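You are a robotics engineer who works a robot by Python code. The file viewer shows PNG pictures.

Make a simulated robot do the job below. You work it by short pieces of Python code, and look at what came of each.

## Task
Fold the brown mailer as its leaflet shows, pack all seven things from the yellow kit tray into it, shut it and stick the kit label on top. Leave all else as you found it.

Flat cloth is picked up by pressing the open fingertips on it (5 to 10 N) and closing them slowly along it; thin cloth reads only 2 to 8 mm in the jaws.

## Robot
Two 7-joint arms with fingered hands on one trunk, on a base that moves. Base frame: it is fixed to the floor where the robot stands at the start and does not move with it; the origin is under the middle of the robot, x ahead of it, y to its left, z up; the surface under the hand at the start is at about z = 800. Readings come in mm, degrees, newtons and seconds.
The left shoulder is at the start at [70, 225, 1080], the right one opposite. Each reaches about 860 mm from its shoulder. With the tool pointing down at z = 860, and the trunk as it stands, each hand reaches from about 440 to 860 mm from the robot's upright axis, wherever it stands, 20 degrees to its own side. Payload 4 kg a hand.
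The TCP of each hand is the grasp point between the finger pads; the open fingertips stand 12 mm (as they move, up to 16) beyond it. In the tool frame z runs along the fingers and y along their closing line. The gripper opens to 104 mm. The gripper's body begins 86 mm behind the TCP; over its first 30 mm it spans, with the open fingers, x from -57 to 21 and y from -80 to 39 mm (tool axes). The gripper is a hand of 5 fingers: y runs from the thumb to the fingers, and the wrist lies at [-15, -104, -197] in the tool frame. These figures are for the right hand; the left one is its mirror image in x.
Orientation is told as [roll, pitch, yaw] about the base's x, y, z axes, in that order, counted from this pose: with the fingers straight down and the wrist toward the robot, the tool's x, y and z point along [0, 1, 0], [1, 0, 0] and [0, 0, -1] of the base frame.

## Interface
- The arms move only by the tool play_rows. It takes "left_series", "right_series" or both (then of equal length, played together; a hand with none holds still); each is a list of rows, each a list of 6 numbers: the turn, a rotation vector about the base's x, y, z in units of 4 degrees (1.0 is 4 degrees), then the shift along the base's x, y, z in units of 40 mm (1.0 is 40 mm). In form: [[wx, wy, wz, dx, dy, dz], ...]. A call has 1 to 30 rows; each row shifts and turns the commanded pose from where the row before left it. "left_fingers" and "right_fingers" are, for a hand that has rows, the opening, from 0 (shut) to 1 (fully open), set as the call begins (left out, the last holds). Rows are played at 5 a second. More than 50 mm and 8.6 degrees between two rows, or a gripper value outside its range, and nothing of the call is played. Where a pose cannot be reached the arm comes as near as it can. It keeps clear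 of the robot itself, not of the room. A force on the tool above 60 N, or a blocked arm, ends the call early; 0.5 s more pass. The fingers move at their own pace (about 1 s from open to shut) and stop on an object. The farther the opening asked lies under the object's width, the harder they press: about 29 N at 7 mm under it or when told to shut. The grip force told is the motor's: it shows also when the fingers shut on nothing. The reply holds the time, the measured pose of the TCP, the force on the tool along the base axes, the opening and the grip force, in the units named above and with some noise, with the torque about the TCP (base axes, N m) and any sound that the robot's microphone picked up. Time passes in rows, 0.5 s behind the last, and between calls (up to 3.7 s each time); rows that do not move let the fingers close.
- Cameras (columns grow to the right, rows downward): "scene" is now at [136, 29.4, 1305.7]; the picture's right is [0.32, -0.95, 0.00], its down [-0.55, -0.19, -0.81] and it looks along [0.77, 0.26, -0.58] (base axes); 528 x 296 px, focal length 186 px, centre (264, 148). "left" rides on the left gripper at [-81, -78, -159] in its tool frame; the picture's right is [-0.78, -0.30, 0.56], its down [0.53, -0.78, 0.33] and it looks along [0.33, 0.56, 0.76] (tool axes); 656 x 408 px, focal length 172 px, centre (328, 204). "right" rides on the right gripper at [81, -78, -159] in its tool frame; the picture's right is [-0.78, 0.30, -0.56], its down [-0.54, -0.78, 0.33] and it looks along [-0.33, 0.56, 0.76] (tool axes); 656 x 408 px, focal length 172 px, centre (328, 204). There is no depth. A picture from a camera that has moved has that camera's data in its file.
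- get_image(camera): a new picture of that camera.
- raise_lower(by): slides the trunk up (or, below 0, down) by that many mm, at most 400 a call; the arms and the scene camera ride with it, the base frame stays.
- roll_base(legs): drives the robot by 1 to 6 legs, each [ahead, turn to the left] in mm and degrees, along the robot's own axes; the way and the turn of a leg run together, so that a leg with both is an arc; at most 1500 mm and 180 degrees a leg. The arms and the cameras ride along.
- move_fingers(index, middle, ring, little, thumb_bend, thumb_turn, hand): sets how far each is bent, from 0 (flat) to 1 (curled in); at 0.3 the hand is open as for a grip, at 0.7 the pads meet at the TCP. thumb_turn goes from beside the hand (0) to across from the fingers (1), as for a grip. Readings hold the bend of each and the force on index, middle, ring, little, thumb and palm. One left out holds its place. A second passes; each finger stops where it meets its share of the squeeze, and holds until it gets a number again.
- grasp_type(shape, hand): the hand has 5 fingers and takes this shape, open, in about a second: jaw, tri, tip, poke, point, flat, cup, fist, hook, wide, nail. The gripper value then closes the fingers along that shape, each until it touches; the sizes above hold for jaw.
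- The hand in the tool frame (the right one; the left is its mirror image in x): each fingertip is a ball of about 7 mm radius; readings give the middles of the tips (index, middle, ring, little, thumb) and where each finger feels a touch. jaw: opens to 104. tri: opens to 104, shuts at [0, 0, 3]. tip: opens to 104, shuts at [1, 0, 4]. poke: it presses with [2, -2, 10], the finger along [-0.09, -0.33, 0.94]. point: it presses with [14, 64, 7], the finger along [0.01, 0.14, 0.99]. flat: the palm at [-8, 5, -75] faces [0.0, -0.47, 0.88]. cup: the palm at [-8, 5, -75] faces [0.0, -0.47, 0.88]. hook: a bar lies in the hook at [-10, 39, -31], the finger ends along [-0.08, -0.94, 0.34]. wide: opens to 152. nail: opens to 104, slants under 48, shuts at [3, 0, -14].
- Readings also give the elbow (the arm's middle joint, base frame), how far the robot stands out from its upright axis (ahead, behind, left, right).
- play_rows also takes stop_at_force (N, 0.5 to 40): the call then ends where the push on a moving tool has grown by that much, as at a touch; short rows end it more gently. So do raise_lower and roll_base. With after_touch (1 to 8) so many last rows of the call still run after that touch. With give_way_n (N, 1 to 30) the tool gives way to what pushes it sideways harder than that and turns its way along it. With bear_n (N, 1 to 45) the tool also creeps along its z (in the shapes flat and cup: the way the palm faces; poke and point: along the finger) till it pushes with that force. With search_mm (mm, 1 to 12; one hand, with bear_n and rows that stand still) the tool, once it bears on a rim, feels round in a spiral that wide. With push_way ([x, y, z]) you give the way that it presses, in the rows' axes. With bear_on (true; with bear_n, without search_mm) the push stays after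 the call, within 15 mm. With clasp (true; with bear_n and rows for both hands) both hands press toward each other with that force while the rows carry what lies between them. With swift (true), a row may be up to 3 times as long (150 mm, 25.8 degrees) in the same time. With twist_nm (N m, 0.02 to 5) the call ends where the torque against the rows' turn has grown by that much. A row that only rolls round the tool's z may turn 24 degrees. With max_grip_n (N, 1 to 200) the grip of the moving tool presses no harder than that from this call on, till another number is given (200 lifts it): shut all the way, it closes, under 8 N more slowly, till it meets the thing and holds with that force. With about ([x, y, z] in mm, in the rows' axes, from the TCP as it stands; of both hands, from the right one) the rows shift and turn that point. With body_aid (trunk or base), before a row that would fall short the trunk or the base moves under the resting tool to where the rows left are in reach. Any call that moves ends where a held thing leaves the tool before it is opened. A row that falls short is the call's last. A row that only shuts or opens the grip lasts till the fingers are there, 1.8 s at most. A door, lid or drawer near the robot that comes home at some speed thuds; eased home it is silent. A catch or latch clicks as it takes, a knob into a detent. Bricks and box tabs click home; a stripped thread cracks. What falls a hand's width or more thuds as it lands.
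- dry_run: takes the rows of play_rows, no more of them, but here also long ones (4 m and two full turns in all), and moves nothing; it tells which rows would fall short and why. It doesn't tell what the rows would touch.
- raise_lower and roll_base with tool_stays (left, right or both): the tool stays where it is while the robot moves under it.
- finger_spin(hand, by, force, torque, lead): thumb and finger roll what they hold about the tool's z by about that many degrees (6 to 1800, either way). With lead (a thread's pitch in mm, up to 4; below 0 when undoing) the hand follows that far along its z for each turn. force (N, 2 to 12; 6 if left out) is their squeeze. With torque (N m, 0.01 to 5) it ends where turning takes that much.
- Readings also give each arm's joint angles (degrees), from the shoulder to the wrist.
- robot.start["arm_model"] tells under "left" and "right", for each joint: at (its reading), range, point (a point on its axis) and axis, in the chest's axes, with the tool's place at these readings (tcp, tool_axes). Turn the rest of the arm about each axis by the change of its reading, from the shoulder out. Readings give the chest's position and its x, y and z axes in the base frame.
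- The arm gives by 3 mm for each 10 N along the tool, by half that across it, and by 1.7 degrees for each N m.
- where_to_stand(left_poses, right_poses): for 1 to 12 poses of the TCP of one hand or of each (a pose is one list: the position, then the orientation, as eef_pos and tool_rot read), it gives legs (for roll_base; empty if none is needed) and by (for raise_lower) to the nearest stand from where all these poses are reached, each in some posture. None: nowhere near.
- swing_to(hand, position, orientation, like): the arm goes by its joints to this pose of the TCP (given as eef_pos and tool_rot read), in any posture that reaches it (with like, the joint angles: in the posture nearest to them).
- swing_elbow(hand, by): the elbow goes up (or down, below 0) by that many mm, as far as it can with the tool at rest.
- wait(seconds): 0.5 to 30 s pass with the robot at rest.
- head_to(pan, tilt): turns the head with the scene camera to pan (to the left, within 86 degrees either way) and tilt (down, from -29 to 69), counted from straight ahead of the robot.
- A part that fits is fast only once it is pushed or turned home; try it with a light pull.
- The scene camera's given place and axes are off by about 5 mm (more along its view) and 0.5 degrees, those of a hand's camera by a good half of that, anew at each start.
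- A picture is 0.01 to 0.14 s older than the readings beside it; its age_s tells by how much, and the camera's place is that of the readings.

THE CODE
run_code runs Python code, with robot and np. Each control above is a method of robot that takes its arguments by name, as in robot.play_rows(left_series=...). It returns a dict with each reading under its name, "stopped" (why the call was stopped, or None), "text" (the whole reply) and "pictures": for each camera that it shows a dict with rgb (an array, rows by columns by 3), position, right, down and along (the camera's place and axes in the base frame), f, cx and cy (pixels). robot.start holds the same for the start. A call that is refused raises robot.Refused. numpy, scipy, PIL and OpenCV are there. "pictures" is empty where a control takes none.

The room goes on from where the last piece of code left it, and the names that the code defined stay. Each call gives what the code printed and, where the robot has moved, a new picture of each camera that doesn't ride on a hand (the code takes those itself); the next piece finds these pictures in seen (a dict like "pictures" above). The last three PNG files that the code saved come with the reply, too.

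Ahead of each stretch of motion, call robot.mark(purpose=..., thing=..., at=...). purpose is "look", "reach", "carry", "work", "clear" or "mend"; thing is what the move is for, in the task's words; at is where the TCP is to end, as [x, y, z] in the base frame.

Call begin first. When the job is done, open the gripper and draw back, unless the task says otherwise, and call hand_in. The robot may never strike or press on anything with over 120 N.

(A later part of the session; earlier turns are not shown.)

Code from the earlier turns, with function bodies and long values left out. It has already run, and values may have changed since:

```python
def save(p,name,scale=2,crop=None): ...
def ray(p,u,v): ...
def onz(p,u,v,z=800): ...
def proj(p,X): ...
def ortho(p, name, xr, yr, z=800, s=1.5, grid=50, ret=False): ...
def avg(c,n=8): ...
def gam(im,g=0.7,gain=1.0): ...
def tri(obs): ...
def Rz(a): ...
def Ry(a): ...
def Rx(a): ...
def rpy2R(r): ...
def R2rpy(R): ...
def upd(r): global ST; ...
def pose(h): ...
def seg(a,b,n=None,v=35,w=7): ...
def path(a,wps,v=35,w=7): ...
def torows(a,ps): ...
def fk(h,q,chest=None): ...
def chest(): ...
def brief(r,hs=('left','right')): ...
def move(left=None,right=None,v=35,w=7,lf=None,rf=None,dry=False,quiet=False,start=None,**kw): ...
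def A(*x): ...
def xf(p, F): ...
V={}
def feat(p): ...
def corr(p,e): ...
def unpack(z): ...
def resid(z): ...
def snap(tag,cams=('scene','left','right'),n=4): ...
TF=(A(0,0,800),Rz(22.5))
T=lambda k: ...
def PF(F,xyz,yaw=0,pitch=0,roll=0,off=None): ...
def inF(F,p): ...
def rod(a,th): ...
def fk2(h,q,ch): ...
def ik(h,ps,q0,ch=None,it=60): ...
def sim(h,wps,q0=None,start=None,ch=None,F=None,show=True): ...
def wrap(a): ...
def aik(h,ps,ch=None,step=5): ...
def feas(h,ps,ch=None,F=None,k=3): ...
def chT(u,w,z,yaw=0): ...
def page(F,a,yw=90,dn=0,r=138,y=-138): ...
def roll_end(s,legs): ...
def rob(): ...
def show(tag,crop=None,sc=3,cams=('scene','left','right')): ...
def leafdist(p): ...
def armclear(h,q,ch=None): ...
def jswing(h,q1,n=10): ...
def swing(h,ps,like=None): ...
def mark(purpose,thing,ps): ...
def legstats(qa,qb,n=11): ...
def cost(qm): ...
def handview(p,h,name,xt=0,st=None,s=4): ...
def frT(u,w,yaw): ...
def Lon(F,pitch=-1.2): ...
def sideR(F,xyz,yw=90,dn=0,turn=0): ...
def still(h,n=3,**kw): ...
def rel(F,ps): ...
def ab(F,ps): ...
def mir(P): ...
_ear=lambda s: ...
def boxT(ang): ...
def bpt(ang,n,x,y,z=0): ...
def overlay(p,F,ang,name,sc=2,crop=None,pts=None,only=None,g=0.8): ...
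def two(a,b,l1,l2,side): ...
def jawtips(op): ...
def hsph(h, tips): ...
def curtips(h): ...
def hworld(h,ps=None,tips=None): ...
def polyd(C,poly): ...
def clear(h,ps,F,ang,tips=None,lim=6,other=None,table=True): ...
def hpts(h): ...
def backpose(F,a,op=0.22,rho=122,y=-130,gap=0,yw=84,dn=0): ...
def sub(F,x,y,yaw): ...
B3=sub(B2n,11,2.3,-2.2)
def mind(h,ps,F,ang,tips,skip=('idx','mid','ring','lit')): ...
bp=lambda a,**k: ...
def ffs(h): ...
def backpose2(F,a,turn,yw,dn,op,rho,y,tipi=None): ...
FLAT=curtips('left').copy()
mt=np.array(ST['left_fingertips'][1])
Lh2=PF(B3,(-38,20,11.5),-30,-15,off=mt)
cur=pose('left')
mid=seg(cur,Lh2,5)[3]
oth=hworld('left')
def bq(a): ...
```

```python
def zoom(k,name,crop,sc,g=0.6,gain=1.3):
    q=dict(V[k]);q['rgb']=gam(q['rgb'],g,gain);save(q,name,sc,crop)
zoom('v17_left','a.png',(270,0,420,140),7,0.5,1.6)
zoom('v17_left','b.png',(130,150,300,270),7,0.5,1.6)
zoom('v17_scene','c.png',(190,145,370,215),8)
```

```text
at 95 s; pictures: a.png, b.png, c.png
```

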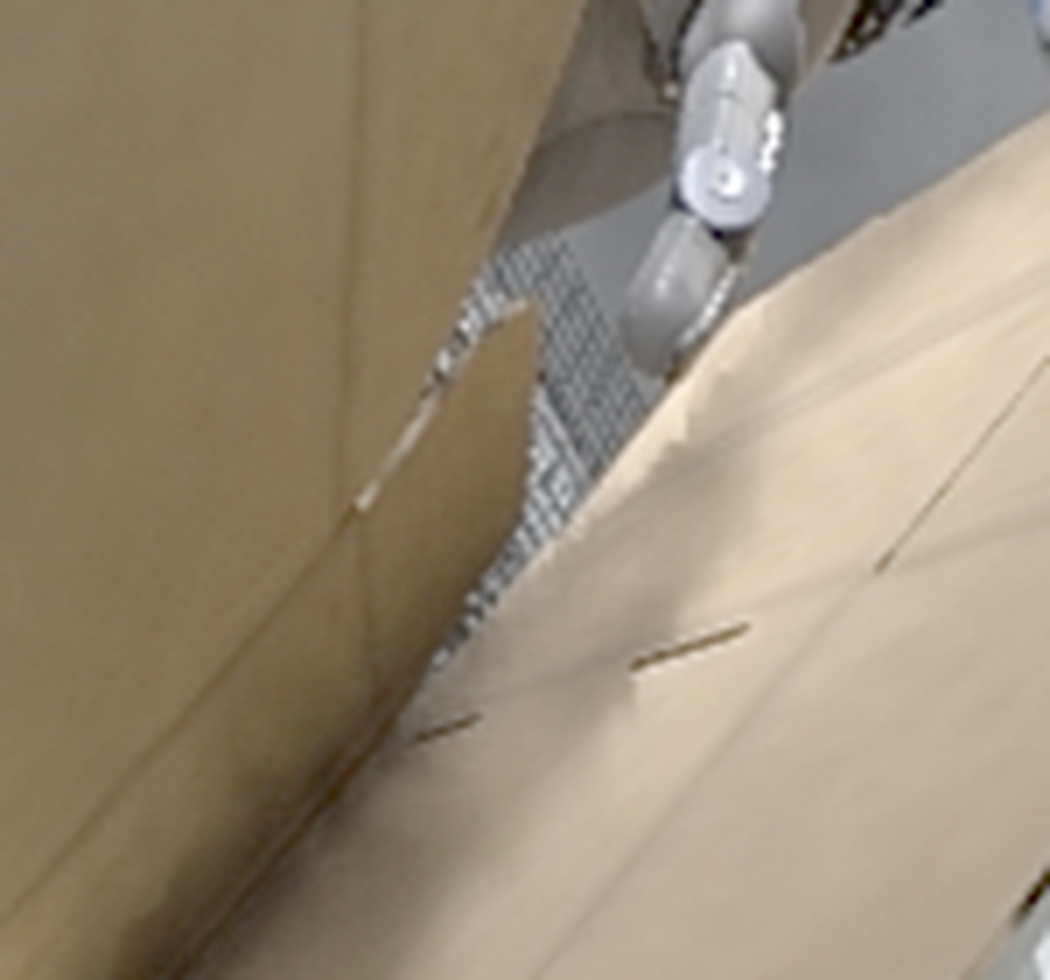

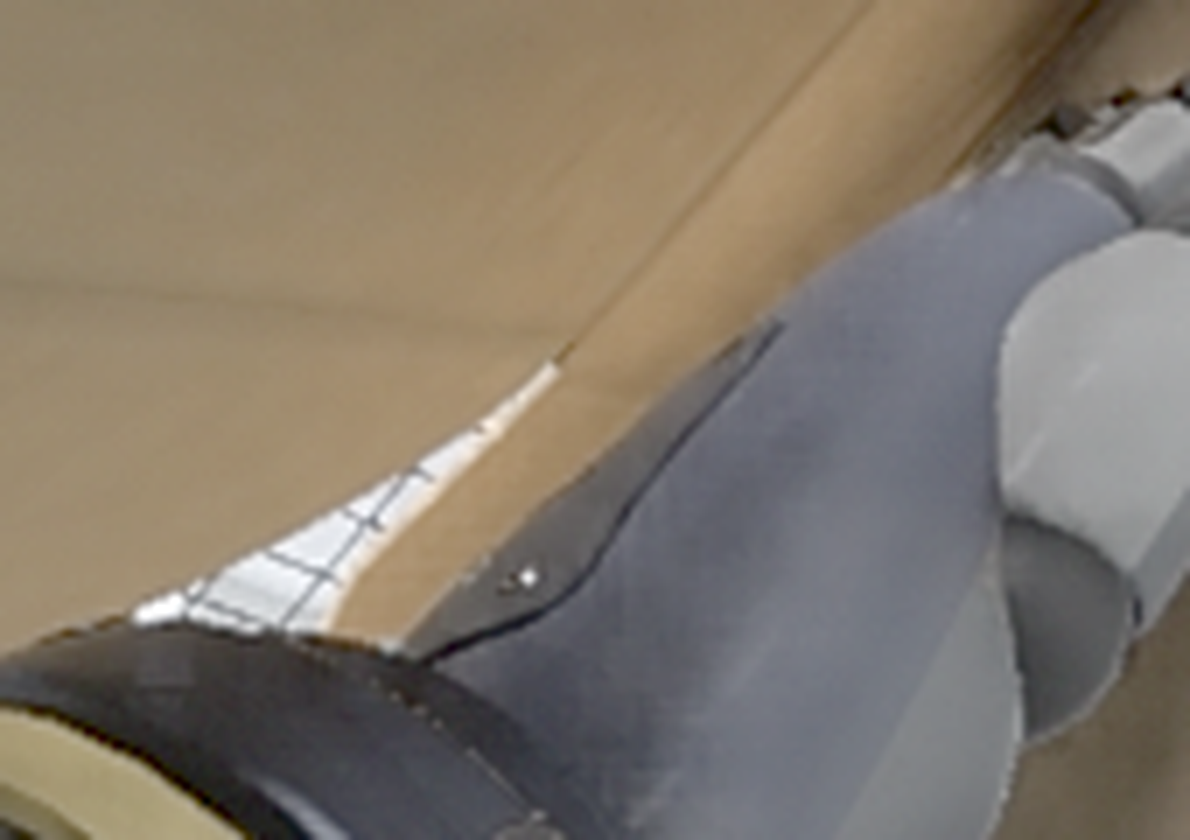

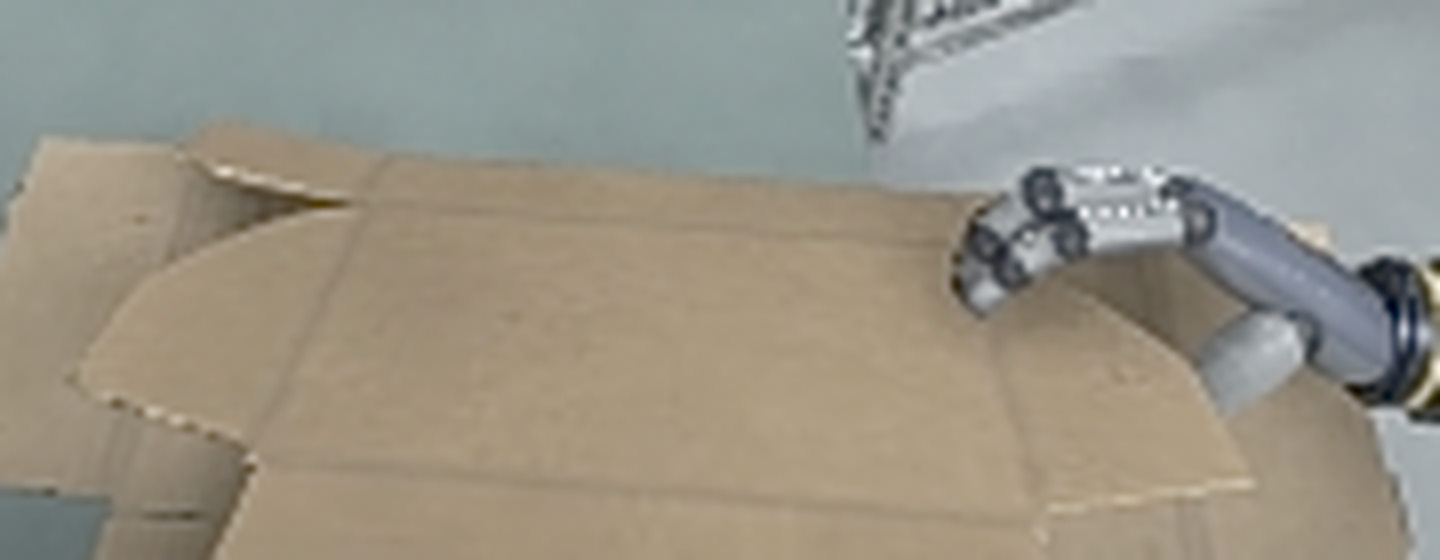

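```python
mark('work','brown mailer',bq(78))
r=move(right=[bq(a)+(1,) for a in (142,136,129,122,115,108,101,95,89,84,80,78,78,78)])
snap('v18')
an={'B':82}
overlay(V['v18_left'],B3,an,'a.png');overlay(V['v18_right'],B3,an,'b.png');overlay(V['v18_scene'],B3,an,'c.png',sc=5,crop=(160,60,400,266))
```

```text
t 98.2 stopped: None
right pos [846.0, -629.1, 947.4] rot [101.3, 12.0, 23.0] F [1.7, 1.0, 0.6] T [0.0, -0.01, 0.04] open 52.5 grip 0.1 ff [0.2, 0.2, 0.0, 0.0, 0.1, 0.1] elb [543.0, -998.1, 931.5]
  >> left_mean force: [-0.46, 0.82, 7.32]
  >> left_touch: [-, [11.5, 105.7, -14.9], [33.5, 96.3, -18.0], -, -]
  >> right_mean force: [0.13, -0.39, -0.14]
  >> right joints allow a turn about the tool's z of: [150.0, -100.0]
at 98 s; pictures: scene, a.png, b.png, c.png
```

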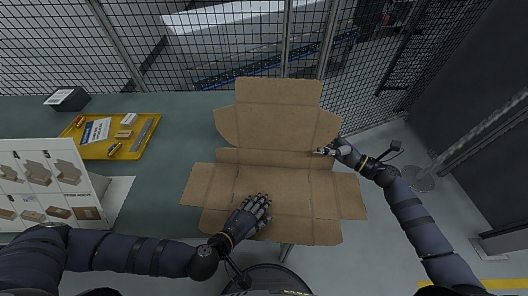

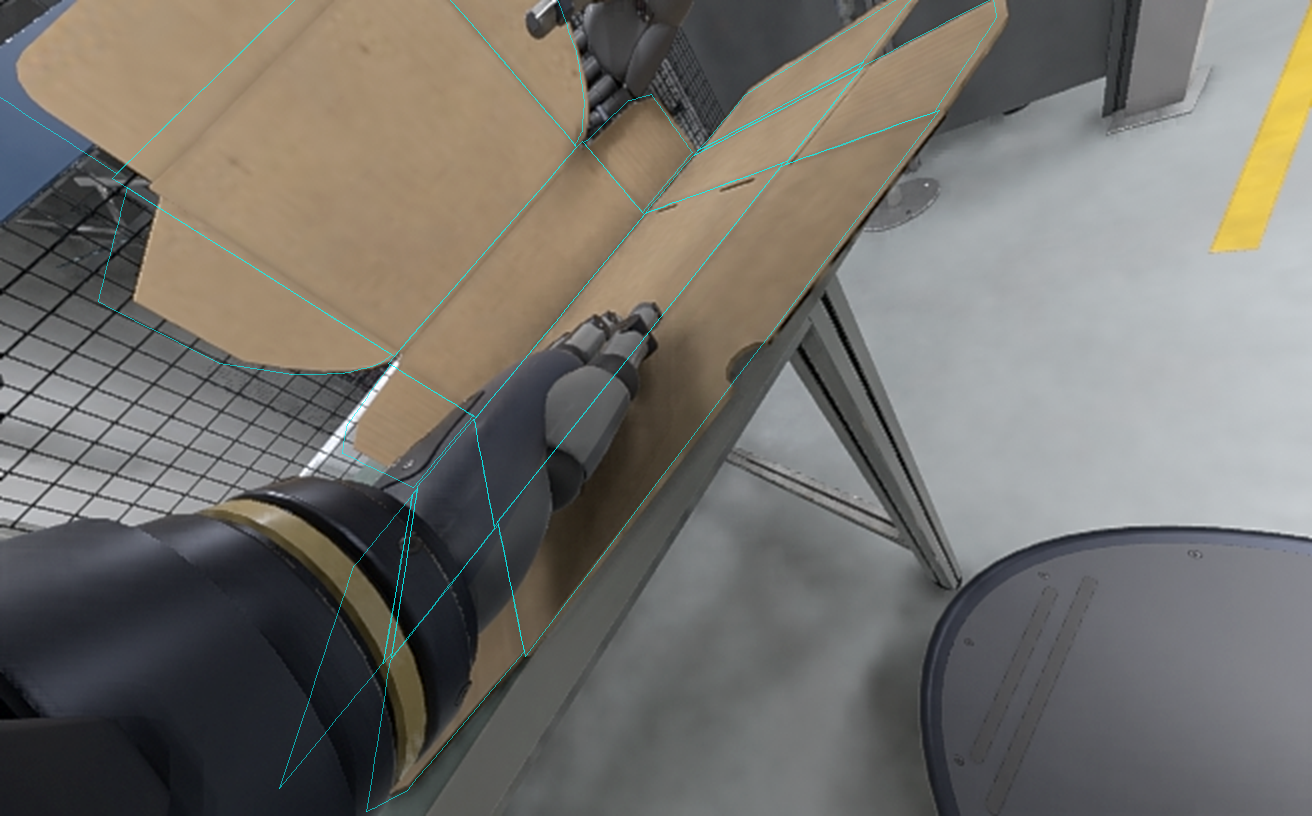

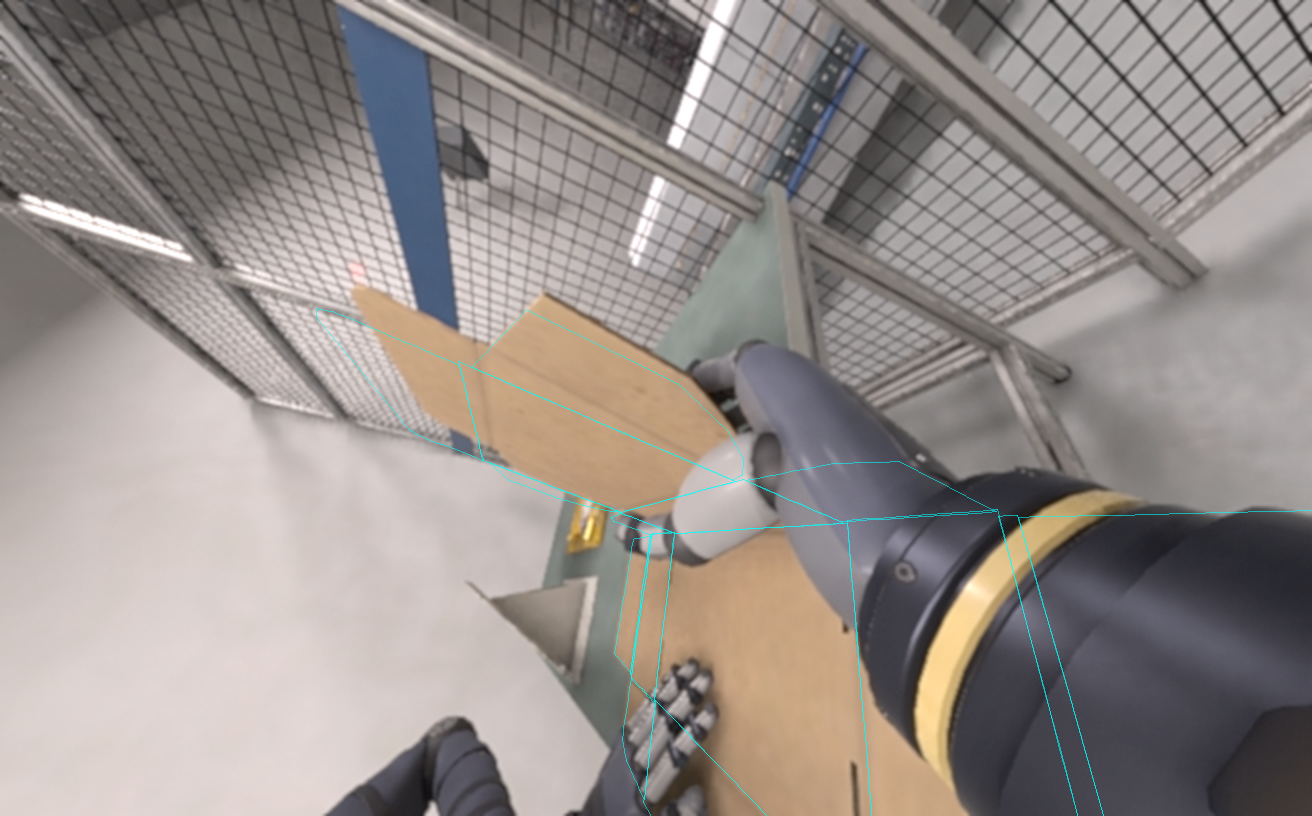

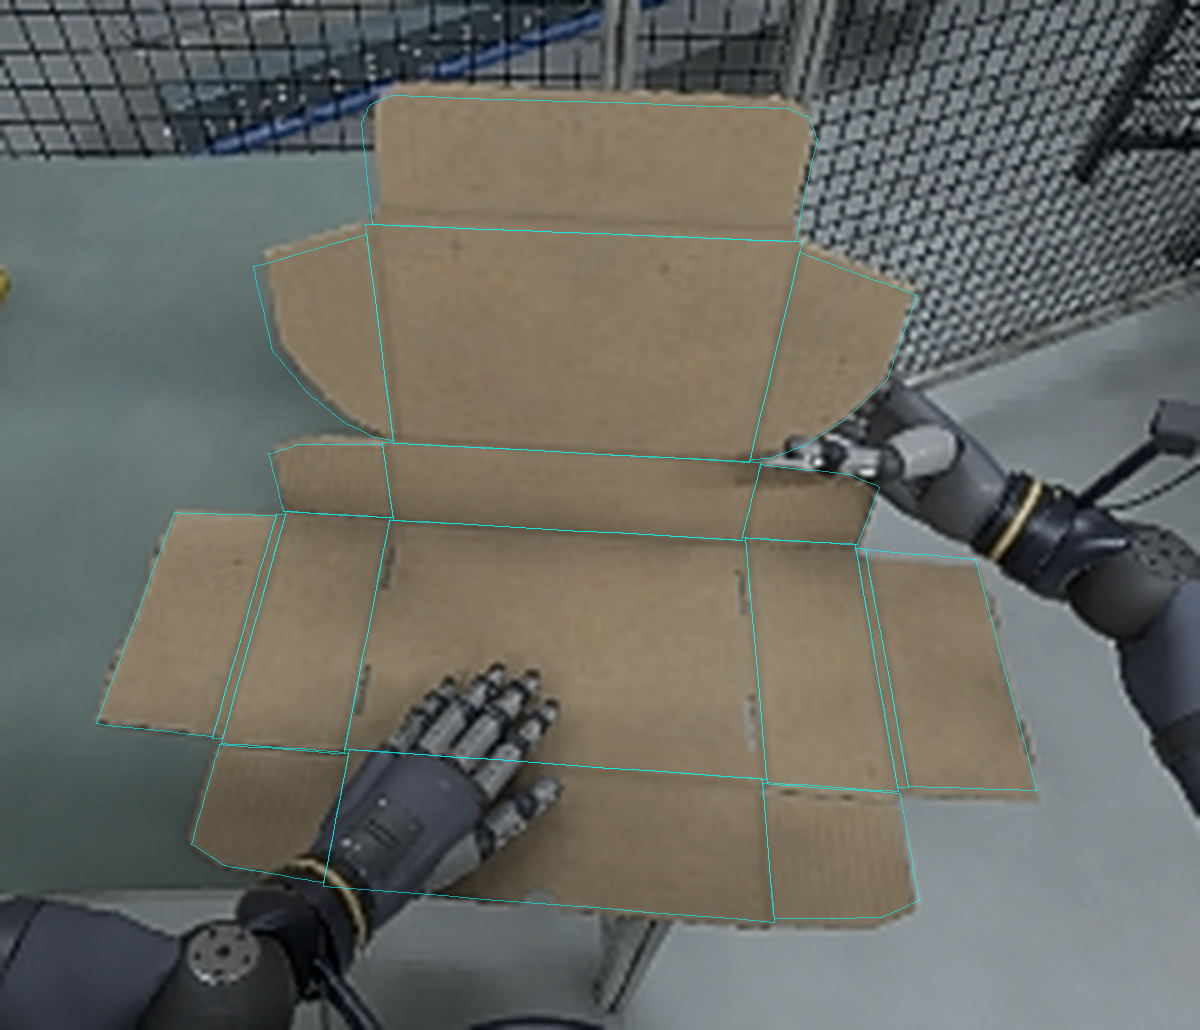

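```python
pR=pose('right')
out=(bq(70)[0]+B3[1]@A(-8,-105,0),bq(74)[1])
mark('clear','brown mailer',out)
r=move(right=[(bq(72)[0]+B3[1]@A(0,-25,0),bq(74)[1],2),out],v=28)
r=upd(robot.move_fingers(hand='right',index=0,middle=0.95,ring=0.95,little=0.95,thumb_bend=0.55,thumb_turn=0.5));brief(r,('right',));print(r['right_fingertips'],r['right_bend'])
snap('v19')
an={'B':70}
overlay(V['v19_left'],B3,an,'a.png');overlay(V['v19_right'],B3,an,'b.png');overlay(V['v19_scene'],B3,an,'c.png',sc=5,crop=(160,60,430,266))
```

```text
t 99.7 stopped: None
right pos [892.5, -725.6, 948.3] rot [100.8, 15.4, 21.1] F [-0.3, 0.0, 0.4] T [-0.02, -0.02, 0.0] open 52.5 grip 0.0 ff [0.0, 0.1, 0.0, 0.0, 0.0, 0.1] elb [558.1, -1034.4, 957.3]
  >> left_touch: [-, [10.4, 104.3, -14.9], [33.0, 96.1, -18.7], -, -]
  >> right joints allow a turn about the tool's z of: [120.0, -90.0]
t 101.0 stopped: None
right pos [892.5, -725.4, 948.2] rot [100.8, 15.4, 21.1] F [0.5, 0.2, -0.7] T [0.0, 0.01, -0.01] open 76.8 grip 0.1 ff [0.0, 0.0, 0.0, 0.0, 0.1, 0.0] elb [558.1, -1034.4, 957.3]
  >> left_mean force: [0.11, 0.39, 7.63]
  >> left_touch: [-, [10.8, 104.8, -14.8], -, -, -]
  >> right_mean force: [0.0, 0.08, 0.15]
[[9.1, 62.4, 0.2], [-11.3, 8.6, -4.7], [-27.9, 7.5, -7.2], [-41.8, 10.2, -13.5], [20.1, -29.2, 2.2]] [0.3, 0.72, 0.72, 0.7, 0.55, 0.89]
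at 101 s; pictures: scene, a.png, b.png, c.png
```

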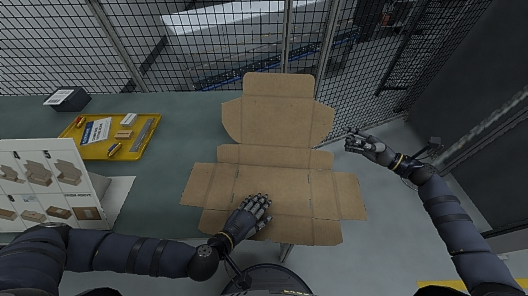

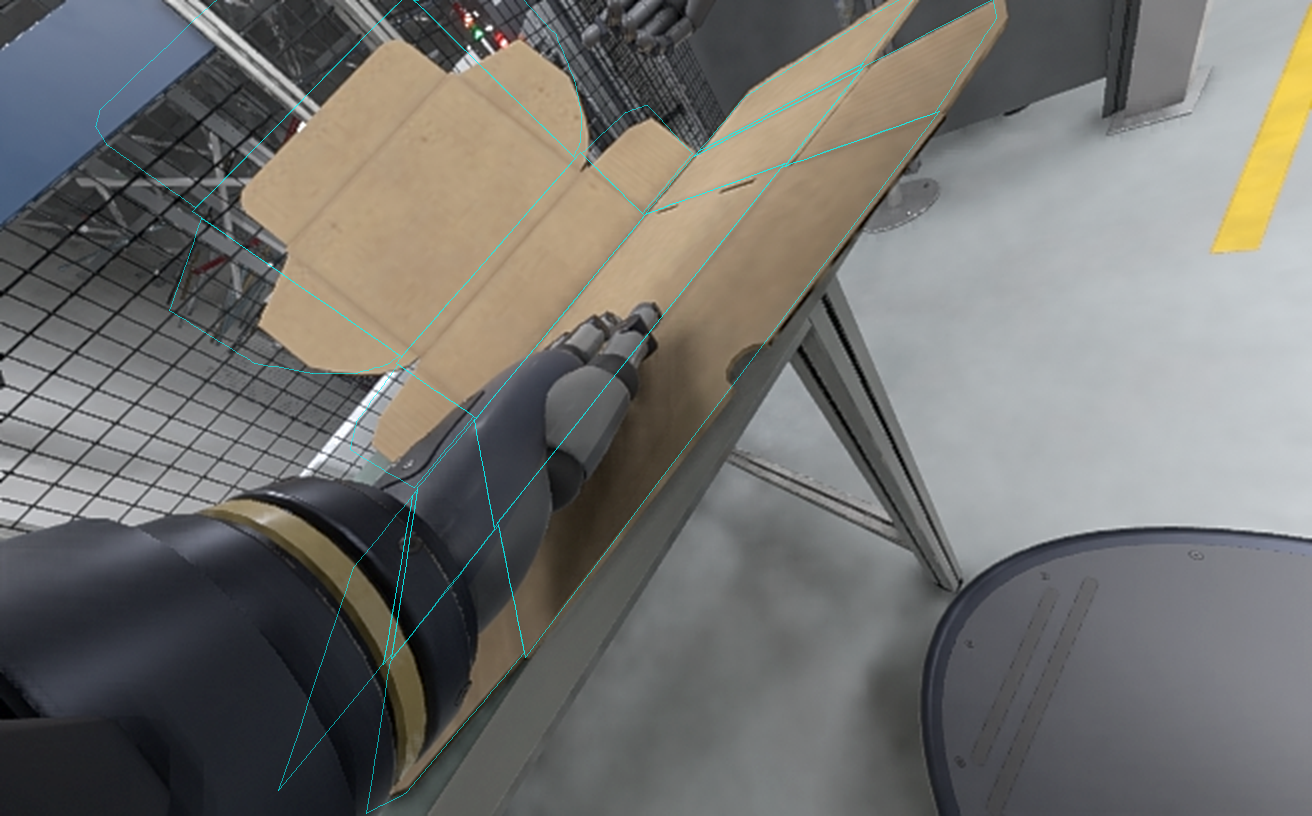

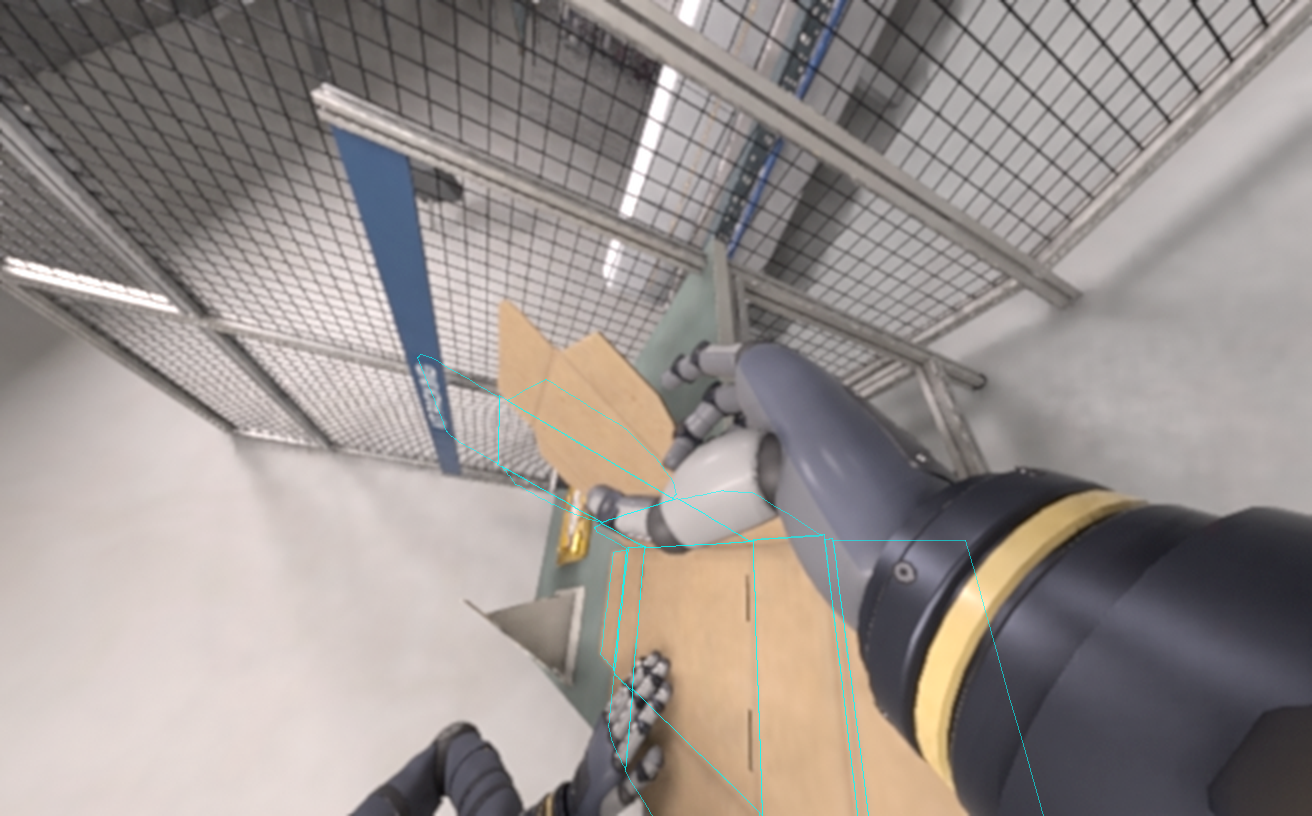

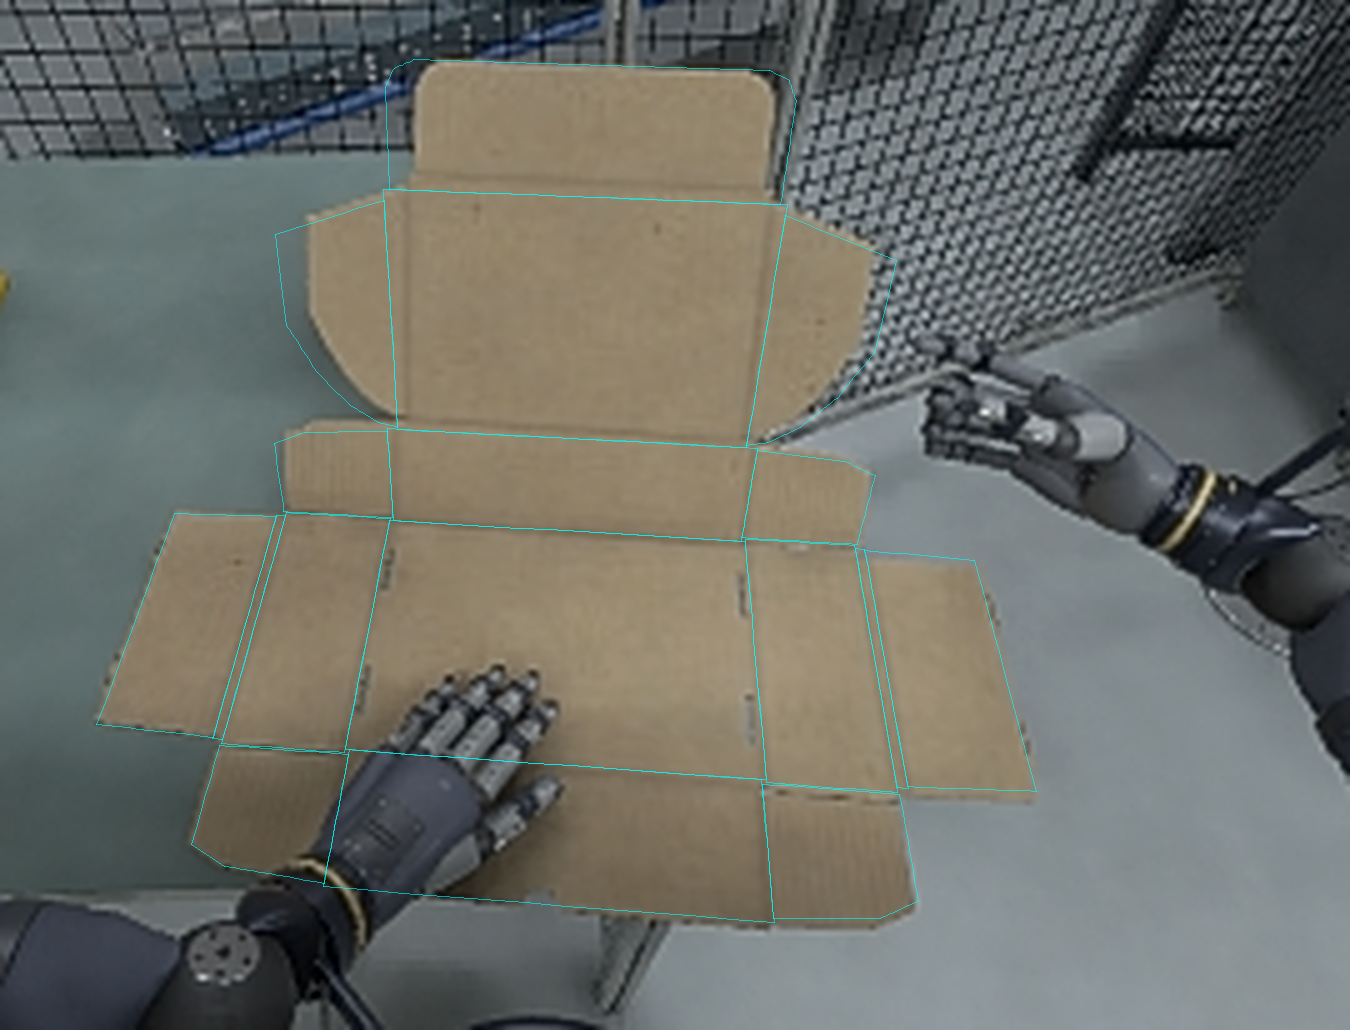

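```python
ANG={'B':54}
overlay(V['v19_left'],B3,ANG,'a.png')
for yaw,pitch in ((-80,0),(-80,-15),(-60,0)):
    ps=PF(B3,(10,35,13),yaw,pitch)
    print(yaw,pitch,[clear('left',ps,B3,{'B':54,'F':a},jawtips(.3),lim=14,table=False) for a in (137,)])
    sim('left',[ps])
for yaw in (-80,-90):
    ps=PF(B3,(35,10,9.5),yaw,5,off=mt)
    print(yaw,[clear('left',ps,B3,{'B':54,'F':a},FLAT,lim=14,table=False) for a in (137,)]);sim('left',[ps])
```

```text
-80 0 ['idx/base:-1 mid/base:-0 th/base:0 ring/base:4']
left err 0/0 q [  93.   24. -131.  100.  103.  -14.  -24.] elb [ 411. -390.  410.] wr [ 479. -619.  210.]
-80 -15 ['th/base:-6 idx/base:5 mid/base:6 ring/base:10']
left err 0/0 q [  88.   30. -132.   99.   10.    9.   62.] elb [ 395. -357.  386.] wr [ 476. -571.  177.]
-60 0 ['idx/base:-1 mid/base:-0 th/base:0 ring/base:4 thP/F:6 th/F:8']
left err 0/0 q [  85.   29. -122.  107.   48.  -26.   39.] elb [ 397. -363.  375.] wr [ 443. -623.  210.]
-80 ['th/F:-3 mid/base:0 thP/F:4 idx/base:4 ring/base:4']
left err 0/0 q [  97.   29. -139.  102.  116.  -15.  -40.] elb [ 397. -360.  429.] wr [ 484. -560.  208.]
-90 ['mid/base:0 idx/base:4 ring/base:4 th/F:6']
left err 0/0 q [  86.   34. -121.   94.  115.  -33.  -55.] elb [ 384. -339.  379.] wr [ 517. -561.  208.]
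at 101 s; pictures: a.png
```

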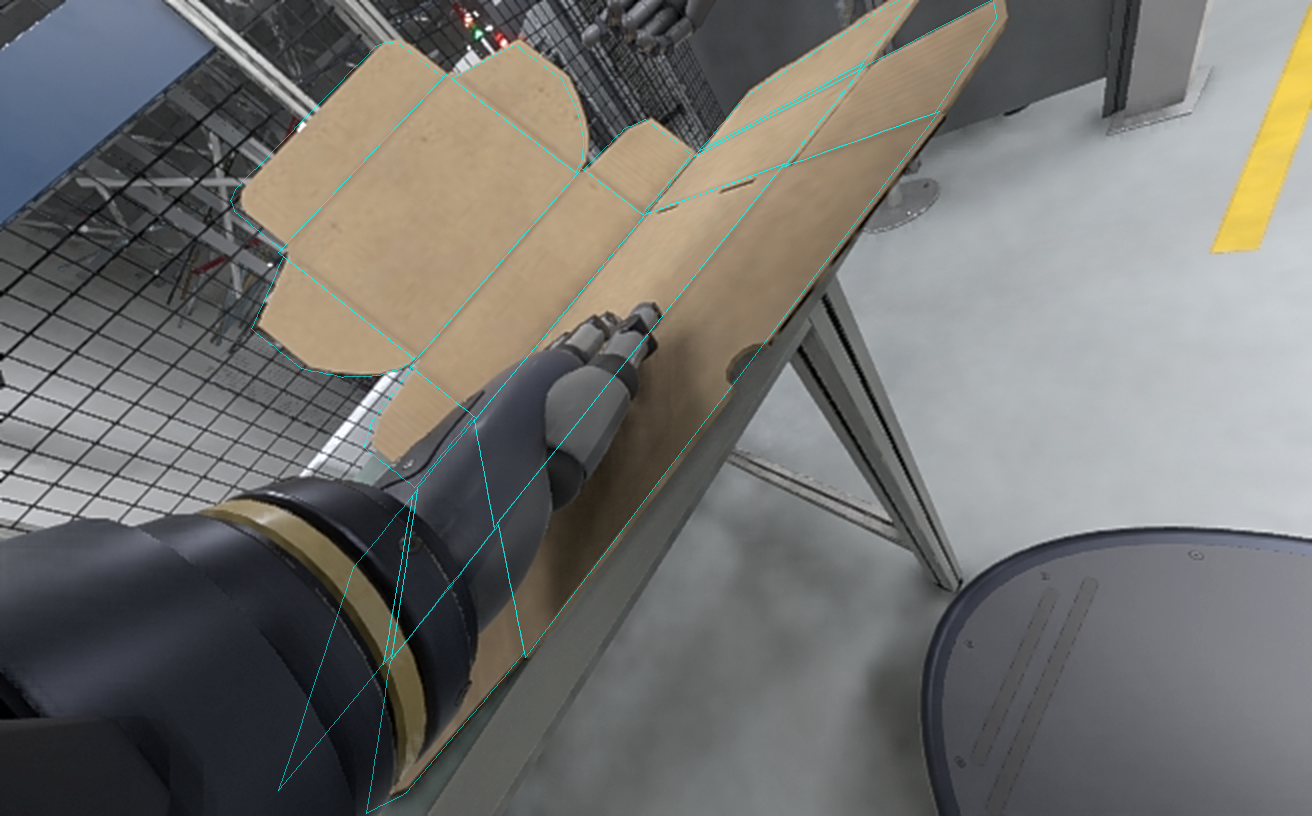

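```python
Lh3=PF(B3,(10,35,15),-80,0)
mark('reach','brown mailer',Lh3)
cur=pose('left');Lab=PF(B3,(8,38,36),-78,0)
for ps in path(cur,[(cur[0]+A(0,0,18),cur[1]),Lab],v=35): 
    c=clear('left',ps,B3,ANG,lim=4)
    if c: print(c)
d=move(left=[(cur[0]+A(0,0,18),cur[1],1),Lab,Lh3],dry=True)
r=move(left=[(cur[0]+A(0,0,18),cur[1],1),Lab])
print(r['right_fingertips'],r['right_bend'],r['left_joint angles'],armclear('left',ST['left_joint angles'])[0])
r=upd(robot.grasp_type(shape='jaw',hand='left'))
r=move(left=[Lh3+(4,)],lf=0.3)
r=still('left',7,bear_n=14,bear_on=True);print(inF(B3,pose('left')[0]))
snap('v20')
overlay(V['v20_left'],B3,ANG,'a.png');overlay(V['v20_scene'],B3,ANG,'c.png',sc=5,crop=(160,60,430,266),pts=hpts('right'));zoom('v20_right','b.png',(250,120,480,330),5,0.8,1.1)
```

```text
10 every row is in reach
left fingertips at the last pose, as now bent (base frame): [[747.0, -579.0, 833.0], [770.0, -577.0, 826.0], [787.0, -560.0, 832.0], [795.0, -530.0, 842.0], [702.0, -557.0, 856.0]]
t 104.1 stopped: None
left pos [710.4, -484.1, 832.5] rot [0.0, 1.8, -61.3] F [0.7, 0.7, 0.7] T [0.02, 0.01, 0.02] open 0.0 grip 0.1 ff [0.0, 0.0, 0.1, 0.0, 0.0, 0.0] elb [460.9, -174.6, 1088.2]
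  >> left joints allow a turn about the tool's z of: [170.0, -110.0]
[[10.9, 95.7, -23.1], [-9.9, -14.6, -43.7], [-24.0, -18.9, -46.0], [-33.0, -17.8, -42.3], [43.2, -31.4, -3.2]] [0.0, 0.92, 0.91, 0.88, 0.6, 0.82] [64.0, 34.8, -89.0, 103.4, 75.8, -47.6, -17.3] 87.0993616642346
t 106.5 stopped: None
left pos [713.6, -488.8, 814.6] rot [-0.1, 0.2, -62.8] F [0.0, -0.6, -0.1] T [0.03, 0.02, -0.01] open 29.3 grip 0.0 ff [0.1, 0.0, 0.0, 0.1, 0.1, 0.0] elb [458.3, -179.8, 1074.3]
  >> left joints allow a turn about the tool's z of: [160.0, -120.0]
t 107.2 stopped: stopped in row 1 (left hand): the held thing left the tool; the commanded pose is now the measured one
left pos [714.1, -488.9, 814.6] rot [-0.1, 0.1, -62.8] F [-1.3, 0.8, 2.2] T [0.01, 0.0, -0.01] open 32.4 grip 0.0 ff [1.0, 0.7, 0.1, 0.1, 0.7, 0.1] elb [458.3, -179.8, 1074.3]
  >> left_touch: [[-10.0, 22.7, 12.6], [6.2, 20.1, 12.4], -, -, [-4.3, -26.3, 11.9]]
  >> left joints allow a turn about the tool's z of: [160.0, -120.0]
  >> stopped in row 1 (left hand): the held thing left the tool; the commanded pose is now the measured one
[ 9.89 33.94 14.6 ]
at 107 s; pictures: scene, a.png, c.png, b.png
```

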